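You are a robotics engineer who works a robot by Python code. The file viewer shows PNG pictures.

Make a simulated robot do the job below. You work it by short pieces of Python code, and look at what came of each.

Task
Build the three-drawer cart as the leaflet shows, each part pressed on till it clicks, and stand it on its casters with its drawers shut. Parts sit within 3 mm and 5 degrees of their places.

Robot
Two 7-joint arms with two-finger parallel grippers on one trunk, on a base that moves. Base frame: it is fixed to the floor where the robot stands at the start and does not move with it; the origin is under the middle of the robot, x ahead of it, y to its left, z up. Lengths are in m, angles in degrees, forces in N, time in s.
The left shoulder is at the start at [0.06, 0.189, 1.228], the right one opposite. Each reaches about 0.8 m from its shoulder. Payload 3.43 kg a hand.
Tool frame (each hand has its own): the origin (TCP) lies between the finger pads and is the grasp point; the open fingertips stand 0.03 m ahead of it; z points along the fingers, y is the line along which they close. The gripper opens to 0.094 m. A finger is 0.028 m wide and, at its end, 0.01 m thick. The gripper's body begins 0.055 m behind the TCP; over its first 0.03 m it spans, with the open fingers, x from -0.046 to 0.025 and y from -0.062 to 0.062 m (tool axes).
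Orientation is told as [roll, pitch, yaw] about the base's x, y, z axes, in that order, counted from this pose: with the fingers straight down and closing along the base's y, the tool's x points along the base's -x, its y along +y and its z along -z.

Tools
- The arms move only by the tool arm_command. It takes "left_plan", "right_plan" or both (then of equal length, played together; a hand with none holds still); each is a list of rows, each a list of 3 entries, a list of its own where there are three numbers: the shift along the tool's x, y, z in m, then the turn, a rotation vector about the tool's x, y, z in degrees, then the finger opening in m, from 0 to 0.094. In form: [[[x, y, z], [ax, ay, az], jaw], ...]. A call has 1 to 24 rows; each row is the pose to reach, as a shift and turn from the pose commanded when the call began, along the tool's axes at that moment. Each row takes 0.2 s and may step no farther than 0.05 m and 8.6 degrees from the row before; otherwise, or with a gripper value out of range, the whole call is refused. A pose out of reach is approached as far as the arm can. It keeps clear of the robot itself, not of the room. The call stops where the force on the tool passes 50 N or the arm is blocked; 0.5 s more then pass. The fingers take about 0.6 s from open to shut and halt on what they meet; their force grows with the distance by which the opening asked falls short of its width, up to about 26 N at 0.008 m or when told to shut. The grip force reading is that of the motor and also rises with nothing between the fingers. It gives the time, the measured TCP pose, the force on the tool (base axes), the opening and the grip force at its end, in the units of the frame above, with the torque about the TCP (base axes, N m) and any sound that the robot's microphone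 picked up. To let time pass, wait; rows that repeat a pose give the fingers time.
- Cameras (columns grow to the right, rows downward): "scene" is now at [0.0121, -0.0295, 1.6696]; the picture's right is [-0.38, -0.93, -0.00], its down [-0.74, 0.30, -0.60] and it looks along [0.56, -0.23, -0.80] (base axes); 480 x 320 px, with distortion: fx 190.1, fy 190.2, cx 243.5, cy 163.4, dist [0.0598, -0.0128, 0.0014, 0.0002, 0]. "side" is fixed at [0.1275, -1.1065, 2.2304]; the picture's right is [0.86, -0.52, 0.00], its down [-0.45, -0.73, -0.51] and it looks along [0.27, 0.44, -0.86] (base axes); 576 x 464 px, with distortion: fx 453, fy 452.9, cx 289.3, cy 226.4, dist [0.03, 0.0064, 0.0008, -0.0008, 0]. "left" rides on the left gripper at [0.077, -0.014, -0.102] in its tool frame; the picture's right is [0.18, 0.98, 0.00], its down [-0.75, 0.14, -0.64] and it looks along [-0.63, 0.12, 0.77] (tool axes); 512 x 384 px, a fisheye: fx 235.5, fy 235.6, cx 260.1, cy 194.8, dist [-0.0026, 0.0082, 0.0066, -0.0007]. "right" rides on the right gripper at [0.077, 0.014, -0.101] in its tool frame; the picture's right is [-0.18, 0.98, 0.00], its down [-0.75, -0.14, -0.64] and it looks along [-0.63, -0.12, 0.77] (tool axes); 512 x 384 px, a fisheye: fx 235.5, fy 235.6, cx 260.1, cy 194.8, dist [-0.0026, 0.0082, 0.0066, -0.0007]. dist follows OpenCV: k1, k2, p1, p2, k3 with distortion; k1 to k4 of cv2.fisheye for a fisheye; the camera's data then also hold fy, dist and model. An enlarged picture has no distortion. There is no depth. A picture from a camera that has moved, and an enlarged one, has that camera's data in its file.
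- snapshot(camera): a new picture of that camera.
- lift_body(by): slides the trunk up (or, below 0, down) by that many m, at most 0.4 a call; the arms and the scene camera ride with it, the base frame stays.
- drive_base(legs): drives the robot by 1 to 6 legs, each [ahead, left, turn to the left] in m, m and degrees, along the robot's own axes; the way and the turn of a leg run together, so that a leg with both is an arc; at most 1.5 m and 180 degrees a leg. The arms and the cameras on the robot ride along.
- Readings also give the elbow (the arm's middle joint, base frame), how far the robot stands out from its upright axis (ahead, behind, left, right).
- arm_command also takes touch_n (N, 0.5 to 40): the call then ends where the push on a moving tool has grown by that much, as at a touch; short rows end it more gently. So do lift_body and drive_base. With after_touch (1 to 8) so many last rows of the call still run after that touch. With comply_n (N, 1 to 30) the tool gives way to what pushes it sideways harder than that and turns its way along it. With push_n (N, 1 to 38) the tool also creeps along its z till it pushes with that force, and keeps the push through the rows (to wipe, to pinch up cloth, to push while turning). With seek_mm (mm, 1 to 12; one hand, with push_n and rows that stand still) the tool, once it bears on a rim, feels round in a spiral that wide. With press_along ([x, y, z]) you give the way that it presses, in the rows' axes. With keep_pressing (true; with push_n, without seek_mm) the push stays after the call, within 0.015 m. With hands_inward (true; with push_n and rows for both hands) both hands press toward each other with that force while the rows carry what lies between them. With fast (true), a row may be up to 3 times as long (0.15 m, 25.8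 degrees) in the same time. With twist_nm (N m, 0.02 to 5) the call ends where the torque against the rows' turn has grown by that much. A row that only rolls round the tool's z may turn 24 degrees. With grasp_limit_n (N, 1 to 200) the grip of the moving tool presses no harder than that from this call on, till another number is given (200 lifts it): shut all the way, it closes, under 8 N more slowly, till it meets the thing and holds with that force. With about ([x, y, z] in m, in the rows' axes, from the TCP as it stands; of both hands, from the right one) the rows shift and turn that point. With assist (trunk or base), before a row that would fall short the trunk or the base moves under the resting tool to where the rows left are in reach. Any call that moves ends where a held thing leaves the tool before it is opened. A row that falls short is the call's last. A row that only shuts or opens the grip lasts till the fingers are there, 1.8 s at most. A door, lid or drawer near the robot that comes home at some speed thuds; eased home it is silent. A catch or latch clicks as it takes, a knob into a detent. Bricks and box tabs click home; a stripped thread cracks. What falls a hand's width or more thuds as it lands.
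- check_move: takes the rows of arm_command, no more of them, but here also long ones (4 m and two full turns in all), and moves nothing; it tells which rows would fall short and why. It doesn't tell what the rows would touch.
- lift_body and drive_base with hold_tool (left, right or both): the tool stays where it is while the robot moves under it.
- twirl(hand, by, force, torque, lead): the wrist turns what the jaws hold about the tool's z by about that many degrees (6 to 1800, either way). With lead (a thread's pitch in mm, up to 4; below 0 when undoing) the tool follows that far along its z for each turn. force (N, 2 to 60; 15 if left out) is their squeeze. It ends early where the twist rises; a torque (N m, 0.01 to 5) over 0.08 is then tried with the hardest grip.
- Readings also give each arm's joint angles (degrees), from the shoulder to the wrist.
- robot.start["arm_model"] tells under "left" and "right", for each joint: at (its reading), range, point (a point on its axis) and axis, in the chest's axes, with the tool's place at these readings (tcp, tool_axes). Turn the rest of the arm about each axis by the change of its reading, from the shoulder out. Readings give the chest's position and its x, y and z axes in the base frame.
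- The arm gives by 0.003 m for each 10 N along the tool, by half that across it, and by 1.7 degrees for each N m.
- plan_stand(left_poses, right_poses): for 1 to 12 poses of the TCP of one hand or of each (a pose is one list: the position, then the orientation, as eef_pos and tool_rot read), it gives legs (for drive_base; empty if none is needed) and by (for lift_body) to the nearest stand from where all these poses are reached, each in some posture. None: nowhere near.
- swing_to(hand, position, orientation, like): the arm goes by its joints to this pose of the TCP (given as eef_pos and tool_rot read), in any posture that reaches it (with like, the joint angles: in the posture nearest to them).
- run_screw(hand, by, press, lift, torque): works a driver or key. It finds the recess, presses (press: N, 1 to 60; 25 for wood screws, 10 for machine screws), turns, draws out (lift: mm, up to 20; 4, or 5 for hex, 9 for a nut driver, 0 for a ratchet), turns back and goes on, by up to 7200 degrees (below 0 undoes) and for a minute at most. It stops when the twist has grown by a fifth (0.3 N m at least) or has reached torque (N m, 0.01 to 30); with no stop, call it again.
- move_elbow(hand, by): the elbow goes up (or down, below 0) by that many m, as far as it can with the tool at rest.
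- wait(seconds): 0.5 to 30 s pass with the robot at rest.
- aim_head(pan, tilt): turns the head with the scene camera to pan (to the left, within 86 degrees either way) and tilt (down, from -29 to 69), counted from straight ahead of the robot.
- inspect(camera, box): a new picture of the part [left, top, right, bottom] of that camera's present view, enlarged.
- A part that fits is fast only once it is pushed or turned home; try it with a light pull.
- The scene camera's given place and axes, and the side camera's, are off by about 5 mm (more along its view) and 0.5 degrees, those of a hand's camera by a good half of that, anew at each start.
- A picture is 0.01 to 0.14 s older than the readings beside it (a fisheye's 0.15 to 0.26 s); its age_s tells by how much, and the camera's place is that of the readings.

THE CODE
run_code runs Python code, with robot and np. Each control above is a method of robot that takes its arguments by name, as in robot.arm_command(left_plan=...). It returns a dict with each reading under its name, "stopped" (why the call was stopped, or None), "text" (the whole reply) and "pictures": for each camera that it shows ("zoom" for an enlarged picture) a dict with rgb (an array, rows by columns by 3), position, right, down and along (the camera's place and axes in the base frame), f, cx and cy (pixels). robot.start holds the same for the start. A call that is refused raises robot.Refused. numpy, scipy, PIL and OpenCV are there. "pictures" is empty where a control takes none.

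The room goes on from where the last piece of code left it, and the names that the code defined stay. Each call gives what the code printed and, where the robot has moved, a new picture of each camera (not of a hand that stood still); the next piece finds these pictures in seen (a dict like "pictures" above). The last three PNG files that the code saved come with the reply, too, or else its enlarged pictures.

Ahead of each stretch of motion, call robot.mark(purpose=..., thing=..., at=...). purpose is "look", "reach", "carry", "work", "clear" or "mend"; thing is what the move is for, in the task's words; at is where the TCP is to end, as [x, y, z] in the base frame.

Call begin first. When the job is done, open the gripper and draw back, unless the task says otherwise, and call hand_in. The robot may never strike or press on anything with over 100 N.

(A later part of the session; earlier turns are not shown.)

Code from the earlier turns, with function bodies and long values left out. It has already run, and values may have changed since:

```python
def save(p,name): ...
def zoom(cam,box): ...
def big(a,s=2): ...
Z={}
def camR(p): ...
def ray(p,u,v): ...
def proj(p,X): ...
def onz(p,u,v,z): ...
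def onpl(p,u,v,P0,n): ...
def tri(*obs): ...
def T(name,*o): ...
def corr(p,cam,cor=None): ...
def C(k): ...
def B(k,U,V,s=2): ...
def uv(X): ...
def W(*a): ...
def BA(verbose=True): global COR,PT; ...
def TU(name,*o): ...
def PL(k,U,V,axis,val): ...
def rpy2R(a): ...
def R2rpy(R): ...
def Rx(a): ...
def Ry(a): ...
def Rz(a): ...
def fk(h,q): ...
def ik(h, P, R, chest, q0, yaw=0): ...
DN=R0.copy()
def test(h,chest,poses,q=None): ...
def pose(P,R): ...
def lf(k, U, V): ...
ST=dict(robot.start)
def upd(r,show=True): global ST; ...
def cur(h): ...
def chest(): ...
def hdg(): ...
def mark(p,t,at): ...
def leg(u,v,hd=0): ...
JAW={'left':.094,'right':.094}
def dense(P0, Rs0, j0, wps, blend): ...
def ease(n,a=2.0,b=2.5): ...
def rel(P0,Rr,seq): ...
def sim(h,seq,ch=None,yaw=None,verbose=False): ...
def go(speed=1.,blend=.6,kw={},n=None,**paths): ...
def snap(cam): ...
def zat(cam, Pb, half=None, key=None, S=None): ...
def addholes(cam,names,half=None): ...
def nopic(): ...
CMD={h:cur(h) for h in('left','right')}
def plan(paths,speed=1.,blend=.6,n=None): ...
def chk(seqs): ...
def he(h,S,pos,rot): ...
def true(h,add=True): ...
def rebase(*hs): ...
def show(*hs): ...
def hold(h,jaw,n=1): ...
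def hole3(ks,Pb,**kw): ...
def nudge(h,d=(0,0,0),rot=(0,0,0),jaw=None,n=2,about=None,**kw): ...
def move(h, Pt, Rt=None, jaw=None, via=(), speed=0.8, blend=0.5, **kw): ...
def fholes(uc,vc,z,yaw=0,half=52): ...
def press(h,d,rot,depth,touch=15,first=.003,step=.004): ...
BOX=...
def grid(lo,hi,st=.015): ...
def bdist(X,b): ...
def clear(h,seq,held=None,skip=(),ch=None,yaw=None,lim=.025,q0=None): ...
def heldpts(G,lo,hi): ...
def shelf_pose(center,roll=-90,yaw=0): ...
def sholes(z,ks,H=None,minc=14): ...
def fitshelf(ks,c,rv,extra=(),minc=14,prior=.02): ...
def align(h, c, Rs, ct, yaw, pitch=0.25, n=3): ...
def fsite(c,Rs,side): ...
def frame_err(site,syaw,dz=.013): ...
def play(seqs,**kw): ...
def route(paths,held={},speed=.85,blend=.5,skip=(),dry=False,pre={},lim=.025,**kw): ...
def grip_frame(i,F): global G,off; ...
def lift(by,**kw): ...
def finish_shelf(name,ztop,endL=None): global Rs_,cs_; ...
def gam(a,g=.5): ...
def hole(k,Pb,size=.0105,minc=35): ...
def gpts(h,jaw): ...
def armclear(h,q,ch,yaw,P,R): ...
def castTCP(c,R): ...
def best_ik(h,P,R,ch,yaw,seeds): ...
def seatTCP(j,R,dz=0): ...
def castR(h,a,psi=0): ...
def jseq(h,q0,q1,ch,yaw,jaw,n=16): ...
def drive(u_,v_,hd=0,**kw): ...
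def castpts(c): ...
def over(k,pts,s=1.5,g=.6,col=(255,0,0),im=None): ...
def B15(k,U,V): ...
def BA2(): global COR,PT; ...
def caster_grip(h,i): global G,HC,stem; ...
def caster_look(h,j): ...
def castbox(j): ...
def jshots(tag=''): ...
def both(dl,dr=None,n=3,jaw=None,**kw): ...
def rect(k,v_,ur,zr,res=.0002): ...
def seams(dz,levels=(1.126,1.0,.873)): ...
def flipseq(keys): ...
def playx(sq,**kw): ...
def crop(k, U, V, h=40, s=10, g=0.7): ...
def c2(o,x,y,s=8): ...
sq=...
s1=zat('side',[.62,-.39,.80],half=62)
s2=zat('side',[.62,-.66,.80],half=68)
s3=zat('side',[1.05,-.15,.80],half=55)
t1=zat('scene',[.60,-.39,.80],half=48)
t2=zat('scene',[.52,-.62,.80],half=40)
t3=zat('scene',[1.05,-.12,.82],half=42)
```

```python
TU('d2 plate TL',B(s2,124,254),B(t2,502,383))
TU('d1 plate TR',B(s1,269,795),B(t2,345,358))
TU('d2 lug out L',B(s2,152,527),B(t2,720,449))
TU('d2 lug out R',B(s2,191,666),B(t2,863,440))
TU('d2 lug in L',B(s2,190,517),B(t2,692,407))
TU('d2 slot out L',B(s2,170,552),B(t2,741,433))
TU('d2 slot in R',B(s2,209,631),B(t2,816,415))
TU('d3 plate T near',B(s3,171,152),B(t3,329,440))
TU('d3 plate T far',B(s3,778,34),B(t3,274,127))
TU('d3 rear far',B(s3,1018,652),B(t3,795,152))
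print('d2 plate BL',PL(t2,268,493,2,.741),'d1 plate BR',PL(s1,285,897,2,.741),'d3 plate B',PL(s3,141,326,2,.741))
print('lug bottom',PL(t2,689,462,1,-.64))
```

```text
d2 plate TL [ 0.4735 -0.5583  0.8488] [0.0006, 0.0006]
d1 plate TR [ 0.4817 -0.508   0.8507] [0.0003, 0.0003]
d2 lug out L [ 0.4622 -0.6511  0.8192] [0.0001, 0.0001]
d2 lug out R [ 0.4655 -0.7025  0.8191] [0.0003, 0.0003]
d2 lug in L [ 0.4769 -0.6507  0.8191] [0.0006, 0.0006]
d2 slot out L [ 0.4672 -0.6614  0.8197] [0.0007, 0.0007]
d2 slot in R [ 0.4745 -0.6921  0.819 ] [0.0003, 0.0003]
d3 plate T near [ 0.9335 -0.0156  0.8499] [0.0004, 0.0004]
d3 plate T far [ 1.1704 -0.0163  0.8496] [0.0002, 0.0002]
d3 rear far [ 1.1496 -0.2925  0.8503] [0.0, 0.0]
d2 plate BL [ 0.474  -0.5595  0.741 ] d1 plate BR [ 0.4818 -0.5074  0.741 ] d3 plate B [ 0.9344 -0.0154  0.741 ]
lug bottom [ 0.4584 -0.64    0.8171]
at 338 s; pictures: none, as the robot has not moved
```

```python
zr=.8493
def L2(k,ps): return np.array([PL(k,*p,2,zr)[:2] for p in ps])
D={}
D[1]=dict(l=L2(s1,[(210,230),(850,108)]),r=L2(s1,[(310,748),(1000,609)]),b=L2(s1,[(897,137),(1023,570)]),f=L2(s1,[(158,205),(269,795)]))
D[2]=dict(l=L2(s2,[(180,274),(800,81)]),r=L2(s2,[(350,841),(1015,614)]),b=L2(s2,[(852,103),(1036,570)]),f=L2(s2,[(124,254),(313,897)]))
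D[3]=dict(l=L2(t3,[(305,147),(780,148)]),r=L2(t3,[(355,421),(875,422)]),b=L2(t3,[(802,168),(889,408)]),f=L2(t3,[(274,127),(329,440)]))
for i,d in D.items():
    ax=(d['l'][1]-d['l'][0])+(d['r'][1]-d['r'][0]); ax/=np.linalg.norm(ax); n=np.array([-ax[1],ax[0]])
    print(i,'yaw',np.degrees(np.arctan2(ax[1],ax[0])).round(2),{k:((v@ax).round(4) if k in'bf' else (v@n).round(4)).tolist() for k,v in d.items()},'plate ends',(d['f']@n).round(4),'plate mid',d['f'].mean(0))
    d['ax']=ax
```

```text
1 yaw -1.64 {'l': [-0.2727, -0.2722], 'r': [-0.4798, -0.4802], 'b': [0.7738, 0.7728], 'f': [0.4967, 0.4958]} plate ends [-0.2582 -0.4936] plate mid [ 0.4853 -0.3899]
2 yaw 4.11 {'l': [-0.6048, -0.6052], 'r': [-0.8134, -0.813], 'b': [0.71, 0.7077], 'f': [0.4317, 0.4303]} plate ends [-0.5912 -0.8268] plate mid [ 0.4808 -0.6762]
3 yaw -89.98 {'l': [1.1544, 1.1543], 'r': [0.9475, 0.9476], 'b': [0.2941, 0.2915], 'f': [0.0167, 0.0159]} plate ends [1.1712 0.9346] plate mid [ 1.0529 -0.016 ]
at 338 s; pictures: none, as the robot has not moved
```

```python
print({k:v for k,v in robot.start.items() if k in('left_eef_pos','right_eef_pos','left_tool_rot','right_tool_rot','left_joint angles','right_joint angles','chest position')})
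print([j['range'] for j in robot.start['arm_model']['left']['joints']] if 'joints' in robot.start['arm_model']['left'] else robot.start['arm_model']['left'])
f1=zat('scene',[.485,.232,.99],half=66); save(big(gam(Z[f1]['rgb'],.8),2),'a.png')
f2=zat('side',[.55,.13,.97],half=78); save(big(gam(Z[f2]['rgb'],.9),2),'b.png')
```

```text
{'left_eef_pos': [0.3392, 0.0847, 1.1001], 'left_tool_rot': [0.0, -0.1, 0.1], 'left_joint angles': [-20.5, 7.0, 18.7, 120.8, 0.1, 33.4, 20.4], 'right_eef_pos': [0.3091, -0.2766, 1.0769], 'right_tool_rot': [0.0, 0.1, -0.1], 'right_joint angles': [19.2, 5.5, 21.1, 128.6, 0.0, 24.8, -19.2], 'chest position': [0.0019, -0.0007, 1.2266]}
{'at': [-20.46, 7.01, 18.7, 120.82, 0.08, 33.36, 20.38], 'range': [[-129.0, 129.0], [-18.0, 155.0], [-26.0, 95.0], [2.0, 147.0], [-164.0, 164.0], [-115.0, 55.0], [-172.0, 172.0]], 'point': [[0.059, 0.1894, -0.0996], [0.0589, 0.1895, 0.0004], [0.0769, 0.1828, 0.158], [0.1706, 0.1478, 0.2861], [0.2424, 0.121, 0.2331], [0.3376, 0.0855, 0.0797], [0.3378, 0.0854, 0.0097]], 'axis': [[-0.0009, 0.0005, 1.0], [0.3495, 0.9369, -0.0002], [0.3495, 0.9369, -0.0002], [0.3495, 0.9369, -0.0002], [-0.5175, 0.1932, 0.8336], [0.3485, 0.9373, -0.0009], [-0.0025, 0.0019, 1.0]], 'slides': [False, False, False, False, False, False, False], 'tcp': [0.3381, 0.0851, -0.1253], 'tool_axes': [[-1.0, 0.0002, -0.0025], [0.0002, 1.0, -0.0019], [0.0025, -0.0019, -1.0]]}
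at 338 s; pictures: a.png, b.png
```

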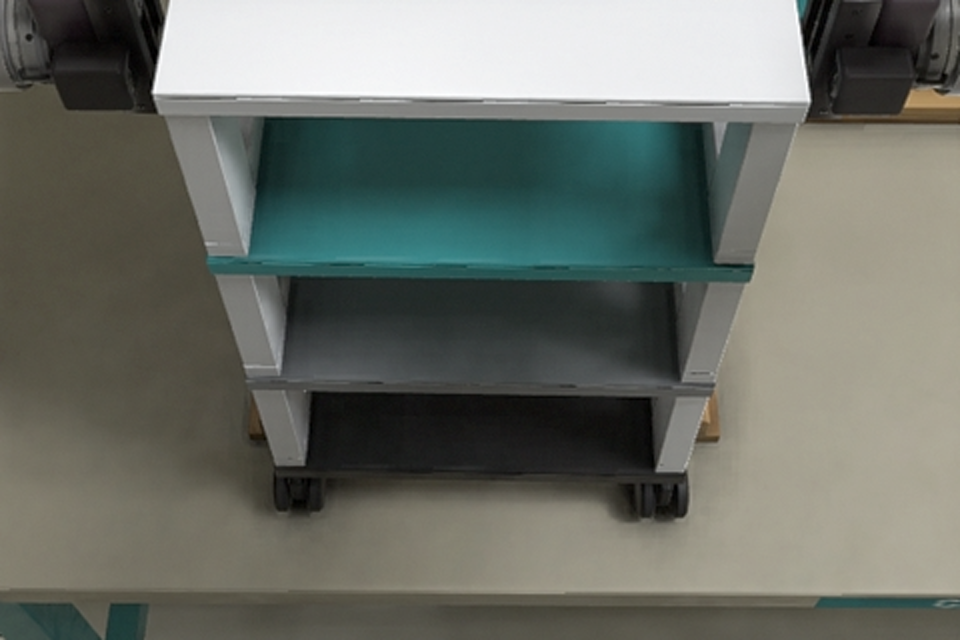

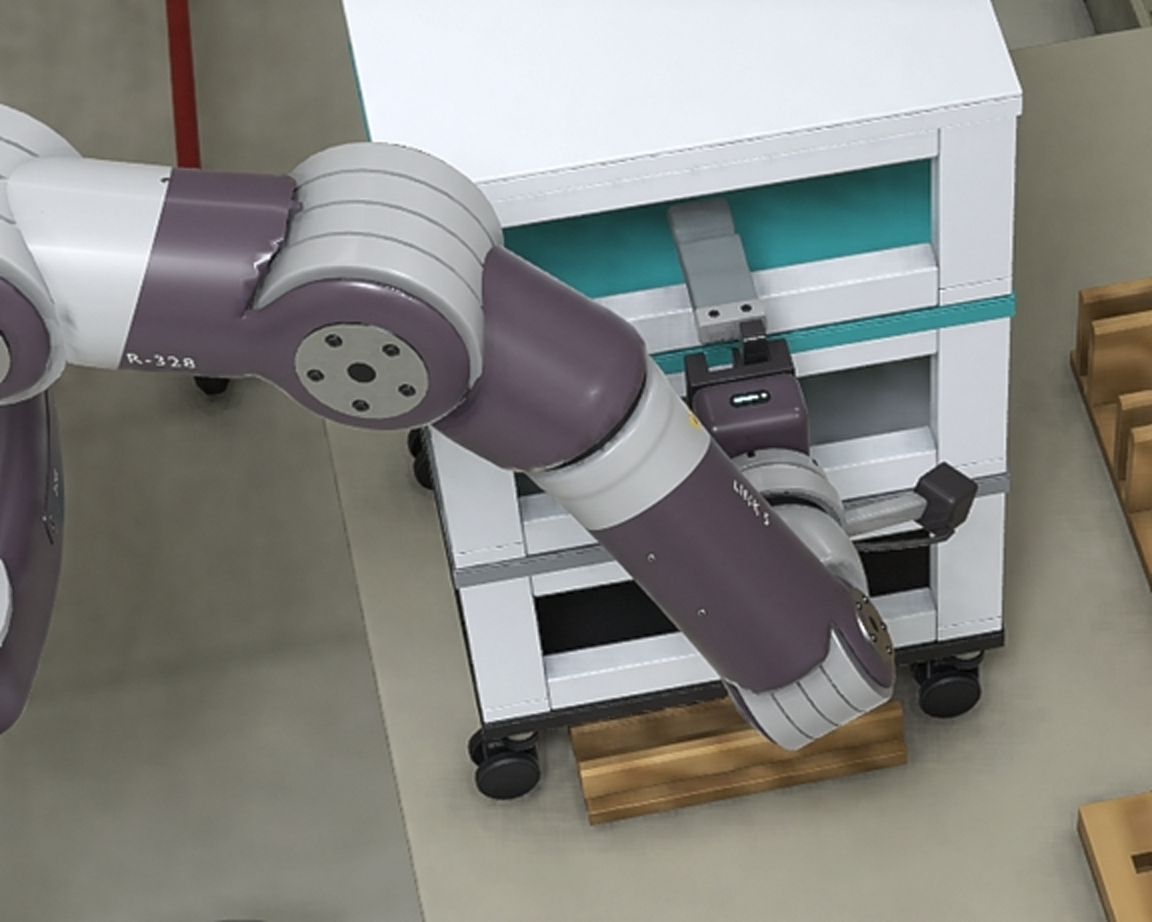

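```python
p1=TU('black FR top',B(f2,484,723),B(f1,688,473))
p2=TU('grey FR top',B(f2,455,570),B(f1,716,384))
for nm,l,r_,z in [('white',(153,95),(810,103),1.184),('teal',(207,256),(753,266),1.0585),('grey',(245,379),(716,384),.932),('black',(273,466),(688,473),.8055)]:
    A=PL(f1,*l,2,z);B_=PL(f1,*r_,2,z); print(nm,A,B_,'mid',(A+B_)/2,'w',np.linalg.norm(A-B_).round(4),'yaw',np.degrees(np.arctan2(B_[0]-A[0],A[1]-B_[1])).round(2))
print('rear R',PL(f2,1021,95,2,1.184),PL(f2,1015,295,2,1.0585),PL(f2,1009,475,2,.932),PL(f2,1004,631,2,.8055))
for nm,l,r_,z in [('teal',(248,254),(716,262),1.0585),('grey',(281,377),(683,381),.932),('black',(305,464),(657,471),.8055)]:
    A=PL(f1,*l,2,z);B_=PL(f1,*r_,2,z); print('inner',nm,A,B_,np.linalg.norm(A-B_).round(4))
```

```text
black FR top [0.4807 0.1077 0.8063] [0.0001, 0.0001]
grey FR top [0.4806 0.1085 0.9312] [0.0003, 0.0003]
white [0.4813 0.3575 1.184 ] [0.4784 0.1094 1.184 ] mid [0.4798 0.2335 1.184 ] w 0.2481 yaw -0.67
teal [0.484  0.3577 1.0585] [0.4797 0.1101 1.0585] mid [0.4819 0.2339 1.0585] w 0.2476 yaw -1.0
grey [0.4825 0.3578 0.932 ] [0.4805 0.1087 0.932 ] mid [0.4815 0.2333 0.932 ] w 0.2491 yaw -0.46
black [0.4845 0.3586 0.8055] [0.4809 0.1076 0.8055] mid [0.4827 0.2331 0.8055] w 0.2511 yaw -0.81
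rear R [0.7671 0.1014 1.184 ] [0.768  0.1032 1.0585] [0.7678 0.1024 0.932 ] [0.7682 0.1032 0.8055]
inner teal [0.4851 0.3391 1.0585] [0.4817 0.1267 1.0585] 0.2125
inner grey [0.4837 0.3389 0.932 ] [0.4822 0.126  0.932 ] 0.2128
inner black [0.4858 0.3393 0.8055] [0.4821 0.1262 0.8055] 0.2132
at 338 s; pictures: none, as the robot has not moved
```

```python
CF=np.array([.4820,.2332,0]); CY=-.9; FLOOR=[.8057,.932,1.0585]; DH=.1085
BOX['cart']=([.480,.102,.742],[.774,.359,1.185])
DR={1:(np.array([.4853,-.3899,.8495]),-1.64),2:(np.array([.4808,-.6762,.8495]),4.11),3:(np.array([1.0529,-.016,.8495]),-90.)}
GP=np.array([.001,-.046,-.014]); GR=Rz(90)@DN
def tool_of(O,Rd,G=None):
    gp,gr=(GP,GR) if G is None else G
    return np.array(O)+Rd@gp,Rd@gr
DPTS=np.r_[grid([-.002,-.118,-DH],[.002,.118,0],.02),grid([0,-.1045,-DH],[.279,.1045,0],.025),grid([-.018,-.026,-.048],[0,.026,-.03],.02)]
def dheld(G=None):
    gp,gr=(GP,GR) if G is None else G
    return (DPTS-gp)@gr
def home(t,out=0.,dz=0.): return CF+Rz(CY)@[-out,0,0]+[0,0,FLOOR[t]+DH+dz]
qd=np.array([0,10,20,110,0,35,60.])
def tst(name,P,R,ch,q0=qd,h='left'):
    q,e=ik(h,P,R,np.array(ch),np.array(q0,float),0); print(f'{name:14s}',np.round(P,3),'q',q.round(0),'err',round(e,1)); return q
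for cz in(1.22,1.28):
    ch=[.205,-.47,cz]; print('chest',ch)
    tst('d1',*tool_of(DR[1][0],Rz(DR[1][1])),ch); tst('d2',*tool_of(DR[2][0],Rz(DR[2][1])),ch)
    for u_ in(.36,.27,.19): tst('transit',np.array([u_,-.065,.905]),GR,ch)
    tst('start',*tool_of(home(0,.295),Rz(CY)),ch); tst('end',*tool_of(home(0,.075),Rz(CY)),ch)
    Rp=Ry(-35)@GR
    tst('push',home(0,.018,-.04)-Rp[:,2]*.033,Rp,ch)
for cz in(1.34,1.40):
    ch=[.205,-.47,cz]; print('chest',ch)
    tst('d2',*tool_of(DR[2][0],Rz(DR[2][1])),ch)
    for u_ in(.36,.27,.19): tst('transit',np.array([u_,-.065,1.03]),GR,ch)
    tst('start',*tool_of(home(1,.295),Rz(CY)),ch); tst('end',*tool_of(home(1,.075),Rz(CY)),ch)
    tst('push',home(1,.018,-.04)-Rp[:,2]*.033,Rp,ch)
```

```text
chest [0.205, -0.47, 1.22]
d1             [ 0.485 -0.436  0.836] q [-35.  42.  45. 100.  -0.  -7. 123.] err 0.0
d2             [ 0.485 -0.722  0.836] q [-63.  73.  12.  61.   0.  34. 157.] err 0.0
transit        [ 0.36  -0.065  0.905] q [ 66.  14.  62. 104. -18.   0.  42.] err 0.0
transit        [ 0.27  -0.065  0.905] q [ 88.   7.  70. 103. -29.   0.  31.] err 0.0
transit        [ 0.19  -0.065  0.905] q [109.  11.  65. 104. -40.   0.  21.] err 0.0
start          [0.187 0.192 0.9  ] q [ 99.  59.  15.  71.  -0.  34. -10.] err 0.0
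end            [0.407 0.188 0.9  ] q [73. 62. 13. 68. -0. 36. 16.] err 0.0
push           [0.445 0.233 0.901] q [  83.   78.    0.   62. -130.  -48.  150.] err 0.0
chest [0.205, -0.47, 1.28]
d1             [ 0.485 -0.436  0.836] q [-35.  55.  44.  91.  -0. -10. 123.] err 0.0
d2             [ 0.485 -0.722  0.836] q [-63.  86.   8.  52.   0.  34. 157.] err 0.0
transit        [ 0.36  -0.065  0.905] q [ 66.  37.  50. 105.   0. -12.  24.] err 0.0
transit        [ 0.27  -0.065  0.905] q [ 88.  10.  88.  82. -29.   0.  31.] err 0.0
transit        [ 0.19  -0.065  0.905] q [109.  14.  82.  83. -40.   0.  21.] err 0.0
start          [0.187 0.192 0.9  ] q [ 99.  69.  14.  66.  -0.  31. -10.] err 0.0
end            [0.407 0.188 0.9  ] q [73. 72. 12. 62. -0. 33. 16.] err 0.0
push           [0.445 0.233 0.901] q [  83.   89.   -2.   53. -129.  -47.  149.] err 0.0
chest [0.205, -0.47, 1.34]
d2             [ 0.485 -0.722  0.836] q [-63. 103.   1.  39.   0.  38. 157.] err 0.0
transit        [ 0.36  -0.065  1.03 ] q [ 66.  14.  60. 106. -18.   0.  42.] err 0.0
transit        [ 0.27  -0.065  1.03 ] q [ 88.   7.  68. 105. -29.   0.  31.] err 0.0
transit        [ 0.19  -0.065  1.03 ] q [109.  11.  63. 106. -40.   0.  21.] err 0.0
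start          [0.187 0.192 1.026] q [ 99.  58.  15.  72.  -0.  34. -10.] err 0.0
end            [0.407 0.188 1.026] q [73. 61. 13. 69. -0. 37. 16.] err 0.0
push           [0.445 0.233 1.028] q [  83.   76.    0.   63. -130.  -48.  150.] err 0.0
chest [0.205, -0.47, 1.4]
d2             [ 0.485 -0.722  0.836] q [-63. 127. -12.  20.   0.  42. 157.] err 9.9
transit        [ 0.36  -0.065  1.03 ] q [ 66.  36.  49. 106.   0. -11.  24.] err 0.0
transit        [ 0.27  -0.065  1.03 ] q [ 88.  10.  87.  84. -29.   0.  31.] err 0.0
transit        [ 0.19  -0.065  1.03 ] q [109.  14.  81.  85. -40.   0.  21.] err 0.0
start          [0.187 0.192 1.026] q [ 99.  68.  14.  66.  -0.  31. -10.] err 0.0
end            [0.407 0.188 1.026] q [73. 71. 13. 63. -0. 34. 16.] err 0.0
push           [0.445 0.233 1.028] q [  83.   88.   -1.   54. -129.  -47.  149.] err 0.0
at 338 s; pictures: none, as the robot has not moved
```

```python
def pose_q(h,q):
    p,r,_=fk(h,q); Rc=Rz(hdg()); return Rc@p+chest(),Rc@r
c=chest()
tgt={'left':(c+[.21,.45,-.15],GR),'right':(c+[.22,-.44,-.13],Rz(-30)@DN)}
paths={}
for h,sg in(('left',1),('right',-1)):
    P,R=CMD[h]; W1=P+[0,sg*.075,0]
    qa,e=ik(h,W1,R,c,np.array(ST[h+'_joint angles']),hdg()); qb,e2=ik(h,*tgt[h],c,np.array([60,10,25,115,0,28,20. if h=='left' else -30]),hdg())
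    print(h,qa.round(0),qb.round(0),e,e2)
    w=[(W1,R,.094)]
    for f in np.linspace(0,1,11)[1:]:
        q=qa+(qb-qa)*f; q[4]=qa[4]*max(0,1-f/.62); q[5]=qa[5]+(qb[5]-qa[5])*np.interp(f,[0,.62,1],[0,.58,1])
        Pq,Rq=pose_q(h,q); w.append((Pq,Rq,.094 if h=='right' else .094-.05*f)); print('  ',Pq.round(3),Rq[:,2].round(2),q.round(0))
    paths[h]=w
```

```text
left [  26.   48.   33.   64. -112. -105.  -58.] [ 59.   8.  25. 117.  -0.  30.  30.] 0.00016559770904276213 0.00022716195047163011
   [0.693 0.46  1.074] [ 0.43 -0.9  -0.01] [ 30.  44.  32.  69. -94. -92. -49.]
   [0.741 0.532 1.092] [ 0.77 -0.64 -0.02] [ 33.  40.  32.  75. -76. -80. -40.]
   [0.756 0.623 1.102] [ 0.96 -0.26 -0.06] [ 36.  36.  31.  80. -58. -67. -31.]
   [0.732 0.714 1.101] [ 0.98  0.14 -0.15] [ 39.  32.  30.  85. -40. -54. -23.]
   [0.677 0.785 1.088] [ 0.84  0.45 -0.3 ] [ 43.  28.  29.  91. -22. -42. -14.]
   [0.604 0.822 1.066] [ 0.63  0.61 -0.48] [ 46.  24.  28.  96.  -4. -29.  -5.]
   [0.543 0.81  1.038] [ 0.47  0.55 -0.69] [ 49.  20.  27. 101.  -0. -15.   4.]
   [0.482 0.778 1.017] [ 0.31  0.41 -0.86] [ 53.  16.  27. 107.  -0.   0.  13.]
   [0.421 0.734 1.008] [ 0.15  0.22 -0.96] [ 56.  12.  26. 112.  -0.  15.  22.]
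   [0.364 0.679 1.011] [ 0. -0. -1.] [ 59.   8.  25. 117.  -0.  30.  30.]
right [  27.   46.   36.   63. -112. -105.  -58.] [ 58.   5.  23. 118.  -0.  33. -28.] 0.00017669324417927138 6.998030146302622e-05
   [0.694 0.004 1.076] [ 0.43  0.9  -0.02] [ 30.  42.  35.  69. -94. -92. -55.]
   [ 0.743 -0.066  1.096] [ 0.77  0.64 -0.03] [ 33.  38.  33.  74. -76. -79. -52.]
   [ 0.76  -0.157  1.11 ] [ 0.96  0.26 -0.06] [ 36.  34.  32.  80. -58. -66. -49.]
   [ 0.738 -0.247  1.112] [ 0.98 -0.13 -0.15] [ 39.  30.  31.  85. -40. -53. -46.]
   [ 0.684 -0.317  1.101] [ 0.85 -0.44 -0.3 ] [ 42.  26.  30.  91. -22. -40. -43.]
   [ 0.614 -0.352  1.081] [ 0.64 -0.6  -0.48] [ 45.  22.  28.  96.  -4. -27. -40.]
   [ 0.554 -0.34   1.055] [ 0.48 -0.54 -0.69] [ 49.  18.  27. 102.  -0. -12. -37.]
   [ 0.494 -0.308  1.035] [ 0.32 -0.4  -0.86] [ 52.  14.  26. 107.  -0.   3. -34.]
   [ 0.432 -0.264  1.027] [ 0.15 -0.22 -0.96] [ 55.   9.  24. 113.  -0.  18. -31.]
   [ 0.374 -0.211  1.031] [ 0.  0. -1.] [ 58.   5.  23. 118.  -0.  33. -28.]
at 338 s; pictures: none, as the robot has not moved
```

```python
sq=route(paths,speed=.9,blend=.3,dry=True,lim=.03)
```

```text
clear left 39 rows; ik 0.0 end q [ 59.   6.  27. 116.   0.  30.  30.] min|q6| 3.0 max dq 11.0 {('finger', 'cart'): (-0.022, 0)}
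 clear right 39 rows; ik 0.0 end q [ 58.   3.  28. 115.  -0.  34. -28.] min|q6| 1.0 max dq 6.0 {('finger', 'cart'): (-0.027, 0)}
 check: left hand would fall short: row 19, 20, 21, 22, 23, 24 (row 19: joint 6 at its end (1 is at the shoulder); short by 0.032 m and 228.0 degrees; another posture of the arm reaches the last pose; with assist the robot looks for a place from which the rows are in reach)
right hand would fall short: row 21, 22, 23, 24 (row 21: joint 6 at its end (1 is at the shoulder); short by 0.035 m and 224.0 degrees; another posture of the arm reaches the last pose; with assist the robot looks for a place from which the rows are in reach)
at 338 s; pictures: scene, side
```

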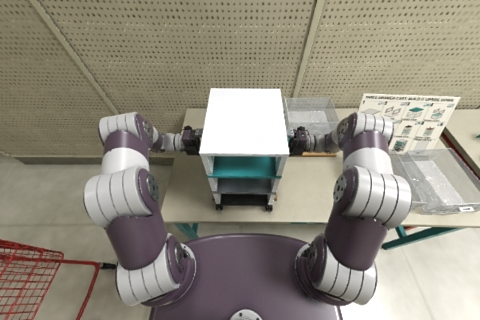

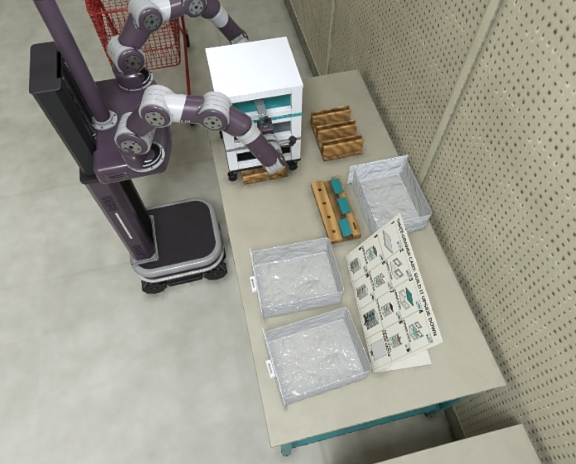

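```python
def playc(sq,**kw):
    n=len(next(iter(sq.values()))); k=int(np.ceil(n/24)); cuts=np.linspace(0,n,k+1).round().astype(int)
    for a,b in zip(cuts[:-1],cuts[1:]):
        part={h:s[a:b] for h,s in sq.items()}
        assert 'every row' in chk(part)
        r=play(part,**kw)
        if r['stopped']: break
    show(*sq); return r
mark('clear','cart',tgt['left'][0])
r=playc(sq)
```

```text
check: every row is in reach
t=342.5 stopped: None | 
  off left [-0.1 -0.5  1.9] [0.07 0.06 0.17]
  off right [ 2.4 -3.7 -2.4] [0.28 0.05 0.25]
 check: every row is in reach
t=347.5 stopped: None | 
  off left [-2.1  2.4  0.4] [ 0.18 -0.02 -0.03]
  off right [-0.3  1.1  0.9] [-0.33 -0.09  0.11]
  left [0.3621 0.6816 1.0117] rpy [-0.1 -0.2 90.1] F [0.4 0.4 0.3] T [-0.    0.01  0.03] w 0.0449 g 0.0 q [60, 5, 28, 115, 0, 32, 30]
  right [ 0.3738 -0.2095  1.0322] rpy [ -0.2  -0.3 -29.9] F [-0.4  1.2  0.7] T [-0.01 -0.03 -0.01] w 0.0944 g 0.1 q [58, 0, 30, 114, 0, 35, -27]
at 348 s; pictures: scene, right, left, side
```

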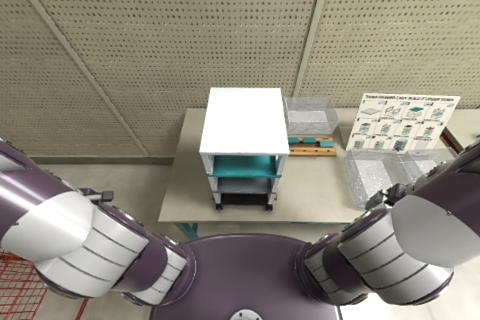

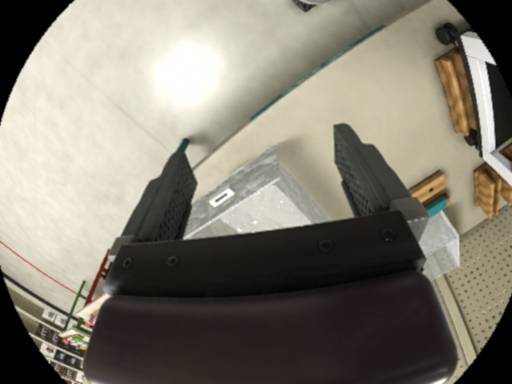

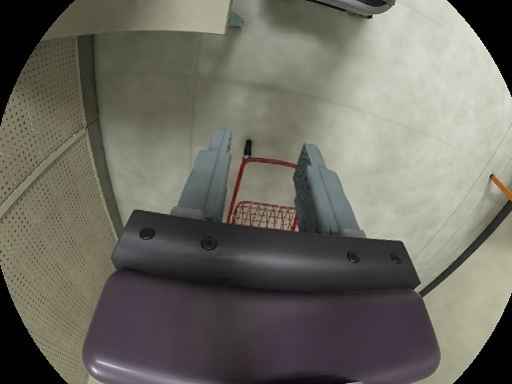

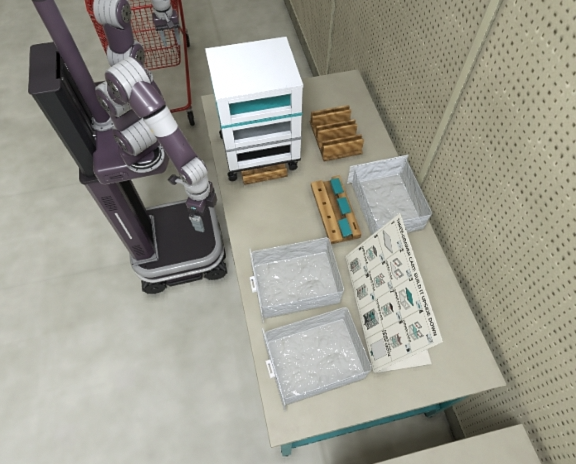

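```python
f2=zat('side',[.55,.17,.97],half=78); save(big(gam(Z[f2]['rgb'],.9),2),'b.png')
def dryplan(P,R,j,wps,speed=.8,blend=.6):
    sv=(CMD['left'],JAW['left']); CMD['left']=(P,R); JAW['left']=j
    try: return plan({'left':wps},speed,blend)['left']
    finally: CMD['left'],JAW['left']=sv
def transit(t):
    dz=FLOOR[t]-FLOOR[0]
    return [(np.array([u_,v_,z_+dz]),Rz(a)@GR,0.) for u_,v_,z_,a in[(.465,-.24,.935,-12),(.365,-.055,.935,-30),(.225,.02,.93,-25),(.160,.12,.915,-10)]]+[(*tool_of(home(t,.305,.002),Rz(CY)),0.)]
P1,R1=tool_of(DR[1][0],Rz(DR[1][1]))
w=[(P1+[0,0,.065],R1,0.)]+transit(0)
sq=dryplan(P1,R1,0.,w)
ch=[.167,-.47,1.161]
BOX['d2']=([.455,-.80,.74],[.775,-.545,.85])
q=clear('left',sq,dheld(),['d1','d1p','table'],ch,0,.05,q0=[-30,20,30,110,0,15,120])
qq=np.array([-30,20,30,110,0,15,120.])
for P,R,j in sq:
    qq,e=ik('left',P,R,np.array(ch),qq,0); print(P.round(3),R2rpy(R).round(0),qq.round(0))
```

```text
clear left 24 rows; ik 0.0 end q [96. 50. 16. 76. -0. 38. -7.] min|q6| 5.0 max dq 12.0 {('held', 'tray'): (0.03, 0), ('held', 'd2'): (0.037, 0), ('cam', 'chest'): (0.039, 11), ('held', 'cart'): (-0.01, 19)}
[ 0.485 -0.436  0.854] [ 0.  0. 88.] [-31.  31.  37. 107.  -0.   5. 119.]
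[ 0.485 -0.432  0.887] [ 0.  0. 88.] [-30.  25.  35. 111.  -0.   9. 119.]
[ 0.482 -0.41   0.905] [ 0.  0. 87.] [-27.  21.  35. 115.  -0.  10. 114.]
[ 0.479 -0.374  0.911] [ 0.  0. 85.] [-20.  18.  36. 118.  -0.   8. 106.]
[ 0.475 -0.338  0.918] [ 0.  0. 83.] [-13.  15.  36. 121.  -0.   7.  96.]
[ 0.471 -0.303  0.924] [ 0.  0. 81.] [ -5.  13.  36. 124.  -0.   7.  87.]
[ 0.468 -0.267  0.93 ] [ 0.  0. 79.] [  3.  12.  36. 125.  -0.   8.  76.]
[ 0.459 -0.232  0.934] [ 0.  0. 77.] [ 12.  11.  35. 126.  -0.   8.  66.]
[ 0.443 -0.2    0.935] [ 0.  0. 74.] [ 20.  10.  36. 128.  -0.   7.  54.]
[ 0.426 -0.168  0.935] [ 0.  0. 71.] [ 29.  10.  36. 128.  -0.   7.  42.]
[ 0.409 -0.136  0.935] [ 0.  0. 68.] [ 38.  10.  35. 127.  -0.   7.  30.]
[ 0.391 -0.103  0.935] [ 0.  0. 65.] [ 47.  11.  34. 126.  -0.   8.  18.]
[ 0.373 -0.072  0.935] [ 0.  0. 62.] [ 55.  13.  33. 124.  -0.  10.   7.]
[ 0.348 -0.047  0.934] [ 0.  0. 61.] [ 62.  14.  33. 122.  -0.  11.  -1.]
[ 0.317 -0.029  0.933] [ 0.  0. 62.] [ 70.  15.  33. 121.  -0.  11.  -8.]
[ 0.285 -0.012  0.932] [ 0.  0. 63.] [ 78.  16.  32. 120.  -0.  12. -15.]
[0.252 0.005 0.931] [ 0.  0. 64.] [ 85.  17.  31. 118.  -0.  14. -20.]
[0.224 0.026 0.929] [ 0.  0. 66.] [ 90.  20.  30. 114.  -0.  16. -24.]
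[0.202 0.055 0.925] [ 0.  0. 70.] [ 94.  25.  28. 108.  -0.  19. -24.]
[0.183 0.085 0.92 ] [ 0.  0. 75.] [ 97.  30.  26. 101.  -0.  23. -22.]
[0.167 0.116 0.915] [ 0.  0. 79.] [ 98.  35.  23.  94.  -0.  28. -19.]
[0.167 0.15  0.91 ] [ 0.  0. 84.] [ 98.  42.  20.  86.  -0.  32. -14.]
[0.174 0.178 0.905] [ 0.  0. 87.] [96. 47. 17. 80. -0. 36. -9.]
[0.177 0.192 0.902] [ 0.  0. 89.] [96. 50. 16. 76. -0. 38. -7.]
at 348 s; pictures: b.png
```

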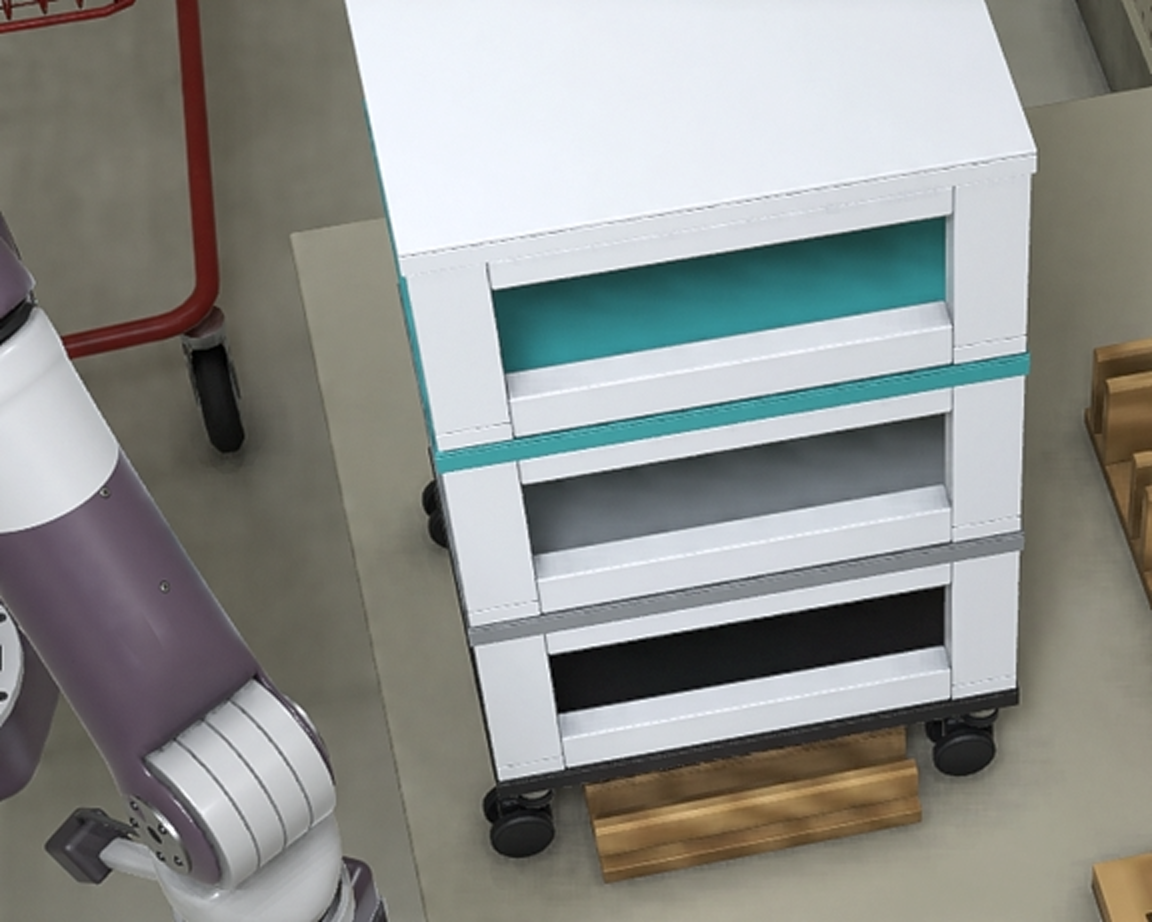

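```python
def transit(t):
    dz=FLOOR[t]-FLOOR[0]
    return [(np.array([u_,v_,z_+dz]),Rz(a)@GR,0.) for u_,v_,z_,a in[(.465,-.25,.96,-12),(.35,-.06,.965,-29),(.19,.005,.95,-22),(.140,.11,.925,-7)]]+[(*tool_of(home(t,.31,.002),Rz(CY)),0.)]
w=[(P1+[0,0,.07],R1,0.)]+transit(0)
sq=dryplan(P1,R1,0.,w)
ch=[.160,-.47,1.161]
q=clear('left',sq,dheld(),['d1','d1p','table'],ch,0,.05,q0=[-30,20,30,110,0,15,120])
print([round(bdist(dheld()@R.T+P,BOX['cart']).min(),3) for P,R,j in sq])
tst('d2',*tool_of(DR[2][0],Rz(DR[2][1])),ch); tst('end',*tool_of(home(0,.085),Rz(CY)),ch)
print(PL(f2,400,257,2,1.184),PL(f2,1036,154,2,1.184),PL(f2,436,452,2,1.0585),PL(f2,1030,354,2,1.0585),PL(f2,470,628,2,.932),PL(f2,1024,533,2,.932),PL(f2,498,781,2,.8057),PL(f2,1018,689,2,.8057))
```

```text
clear left 25 rows; ik 0.0 end q [96. 50. 16. 76. -0. 38. -6.] min|q6| 6.0 max dq 12.0 {('held', 'tray'): (0.03, 0), ('held', 'd2'): (0.037, 0), ('cam', 'chest'): (0.033, 11), ('held', 'cart'): (0.006, 19)}
[np.float64(0.374), np.float64(0.372), np.float64(0.352), np.float64(0.318), np.float64(0.284), np.float64(0.249), np.float64(0.215), np.float64(0.183), np.float64(0.153), np.float64(0.124), np.float64(0.097), np.float64(0.074), np.float64(0.057), np.float64(0.057), np.float64(0.057), np.float64(0.058), np.float64(0.056), np.float64(0.049), np.float64(0.024), np.float64(0.006), np.float64(0.028), np.float64(0.04), np.float64(0.036), np.float64(0.03), np.float64(0.027)]
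d2             [ 0.485 -0.722  0.836] q [-59.  68.   9.  61.   0.  42. 153.] err 0.0
end            [0.397 0.189 0.9  ] q [69. 56. 11. 69. -0. 43. 20.] err 0.0
[0.4796 0.1047 1.184 ] [0.7671 0.1008 1.184 ] [0.4797 0.108  1.0585] [0.768  0.1025 1.0585] [0.4806 0.1076 0.932 ] [0.768  0.1023 0.932 ] [0.4806 0.1084 0.8057] [0.7678 0.1031 0.8057]
at 348 s; pictures: none, as the robot has not moved
```

```python
def transit(t):
    dz=FLOOR[t]-FLOOR[0]
    return [(np.array([u_,v_,z_+dz]),Rz(a)@GR,0.) for u_,v_,z_,a in[(.465,-.25,.96,-10),(.35,-.05,.965,-27),(.15,.0,.95,-18),(.140,.11,.925,-4)]]+[(*tool_of(home(t,.31,.002),Rz(CY)),0.)]
w=[(P1+[0,0,.07],R1,0.)]+transit(0)
sq=dryplan(P1,R1,0.,w)
q=clear('left',sq,dheld(),['d1','d1p','table'],ch,0,.05,q0=[-30,20,30,110,0,15,120])
dm=[round(float(bdist(dheld()@R.T+P,BOX['cart']).min()),3) for P,R,j in sq]; print(dm)
if min(dm[:-2])>.028:
    mark('reach','first drawer',P1)
    r=drive(.153,-.47,0); show()
```

```text
clear left 26 rows; ik 0.0 end q [96. 50. 16. 76. -0. 38. -6.] min|q6| 6.0 max dq 12.0 {('held', 'tray'): (0.03, 0), ('held', 'd2'): (0.037, 0), ('cam', 'chest'): (0.039, 11), ('held', 'cart'): (0.027, 25)}
[0.374, 0.372, 0.352, 0.318, 0.284, 0.249, 0.215, 0.182, 0.151, 0.122, 0.095, 0.071, 0.056, 0.05, 0.05, 0.054, 0.056, 0.055, 0.051, 0.028, 0.032, 0.043, 0.047, 0.039, 0.031, 0.027]
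at 348 s; pictures: none, as the robot has not moved
```

```python
def transit(t):
    dz=FLOOR[t]-FLOOR[0]
    return [(np.array([u_,v_,z_+dz]),Rz(a)@GR,0.) for u_,v_,z_,a in[(.465,-.25,.96,-10),(.35,-.05,.965,-27),(.138,-.002,.95,-18),(.138,.11,.925,-4)]]+[(*tool_of(home(t,.31,.002),Rz(CY)),0.)]
mark('reach','first drawer',P1)
r=drive(.153,-.47,0); show()
```

```text
t=351.2 stopped: None | 
  chest [ 0.1555 -0.4656  1.1569] heading 0.88
  left [ 0.3615 -0.0108  1.0132] rpy [-0.1 -0.2 90.7] F [ 0.2 -0.4  0.7] T [0.   0.03 0.03] w 0.0449 g 0.0 q [60, 5, 28, 115, 0, 31, 30]
  right [ 0.3805 -0.9016  1.0307] rpy [  0.3   0.1 -29.5] F [ 0.4 -1.5  0.3] T [ 0.   -0.01 -0.01] w 0.0944 g 0.1 q [58, 0, 30, 114, 0, 36, -28]
at 351 s; pictures: scene, right, left, side
```

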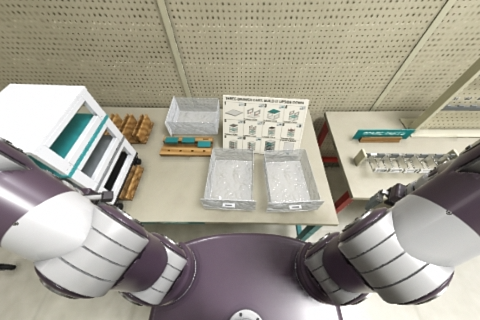

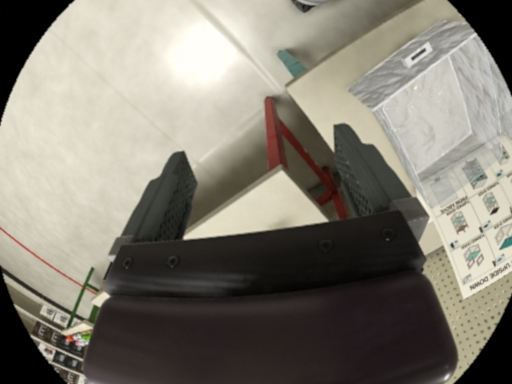

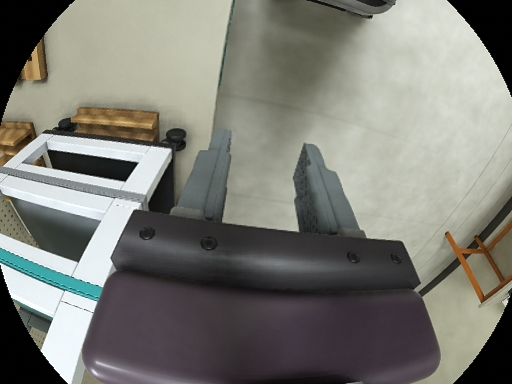

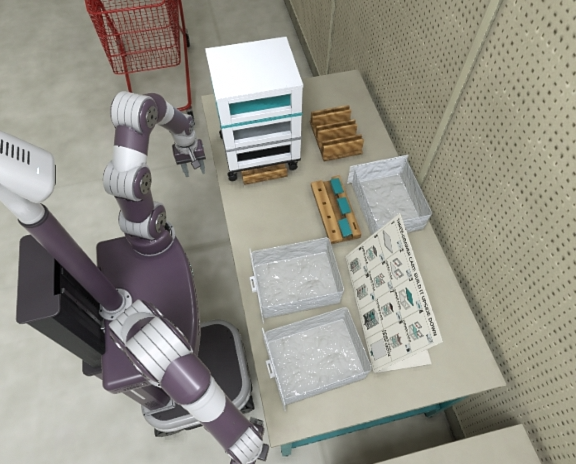

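```python
t1=zat('scene',[.58,-.39,.82],half=48); t2=zat('scene',[.58,-.67,.82],half=50); t4=zat('scene',[.85,-.55,.79],half=44)
def dmodel(O,Rd): return [np.array(O)+Rd@p for p in[[0,.118,0],[0,-.118,0],[.1,.1037,0],[.1,-.1037,0],[.25,.1037,0],[.25,-.1037,0],[.277,0,0],[-.0165,.0255,-.0303],[-.0165,-.0255,-.0303]]]
save(over(t1,dmodel(DR[1][0],Rz(DR[1][1])),2,1.2),'a.png'); save(over(t2,dmodel(DR[2][0],Rz(DR[2][1])),2,1.2),'b.png'); save(big(gam(Z[t4]['rgb'],1.),3),'c.png')
```

```text
at 351 s; pictures: a.png, b.png, c.png
```

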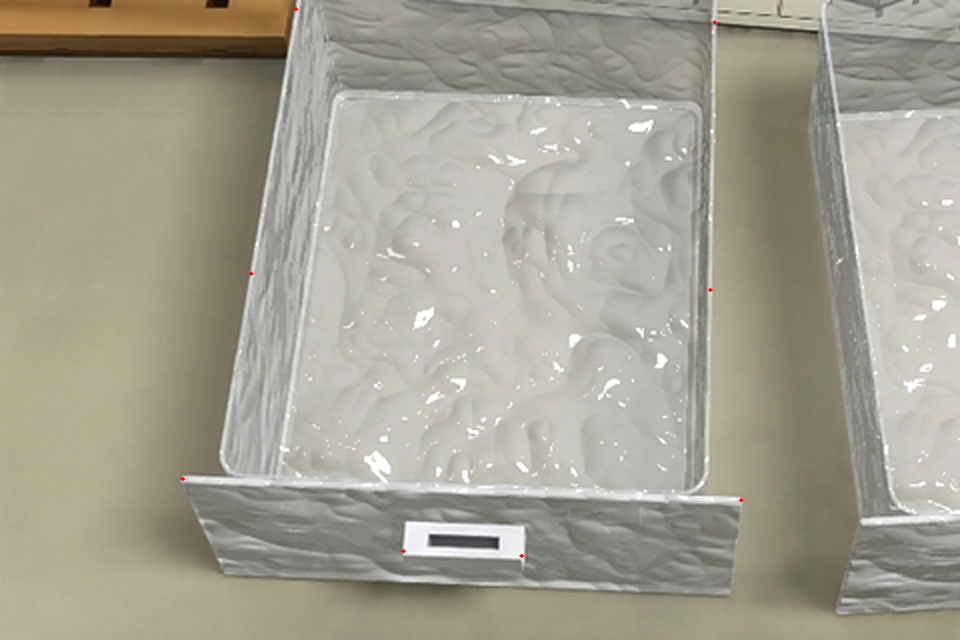

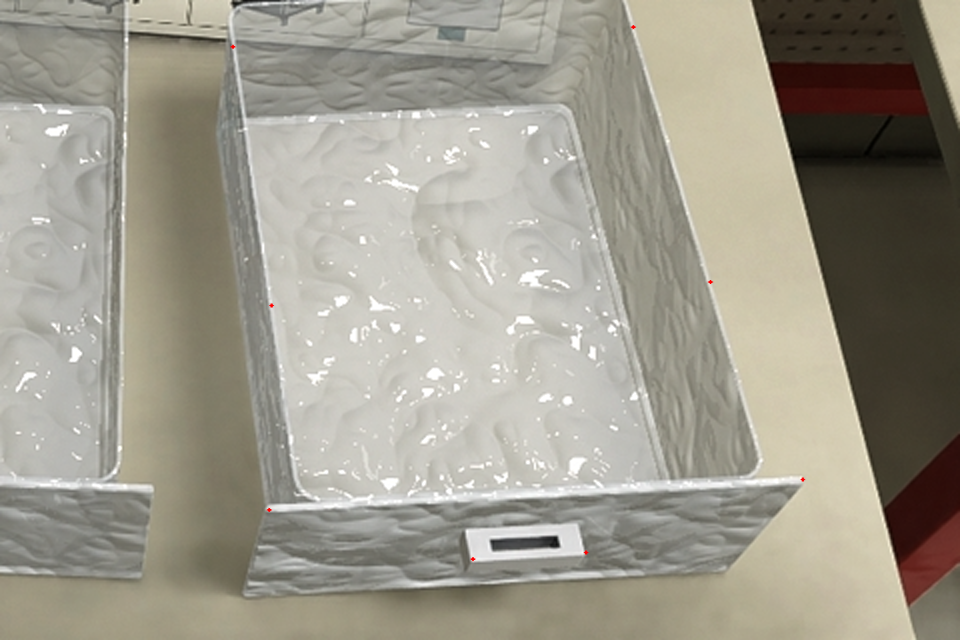

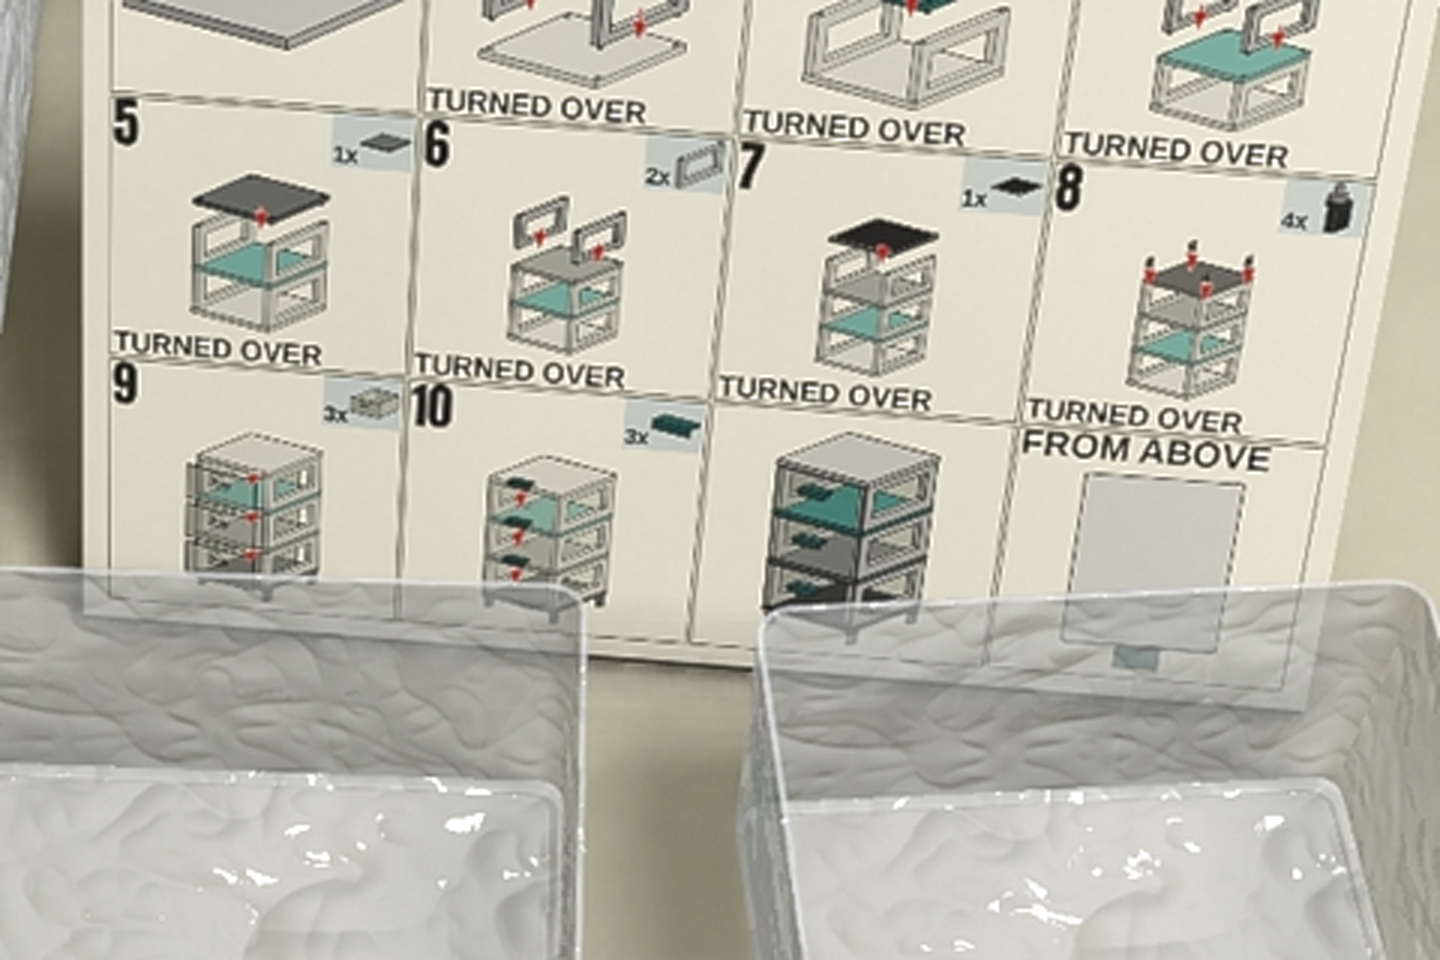

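```python
paths={'left':[(np.array([.46,-.16,1.0]),GR,.04),(P1+[0,0,.085],R1,.034),(P1,R1,.034)]}
r=route(paths,speed=.85,blend=.6,skip=['d1','d1p'])
a=zat('left',P1+[0,0,.0],half=130); save(over(a,dmodel(DR[1][0],Rz(DR[1][1])),2,.9),'a.png')
```

```text
clear left 16 rows; ik 0.0 end q [-31.  33.  41.  99.   0.   8. 119.] min|q6| 8.0 max dq 8.0 {}
 check: every row is in reach
t=354.9 stopped: None | 
  off left [1.2 3.1 1. ] [ 0.16 -0.2  -0.24]
  left [ 0.4862 -0.4328  0.8365] rpy [-0.2 -0.2 88.1] F [0.5 0.4 0. ] T [ 0.01 -0.02 -0.02] w 0.0339 g 0.1 q [-31, 32, 41, 99, -1, 8, 120]
at 355 s; pictures: scene, left, side, a.png
```

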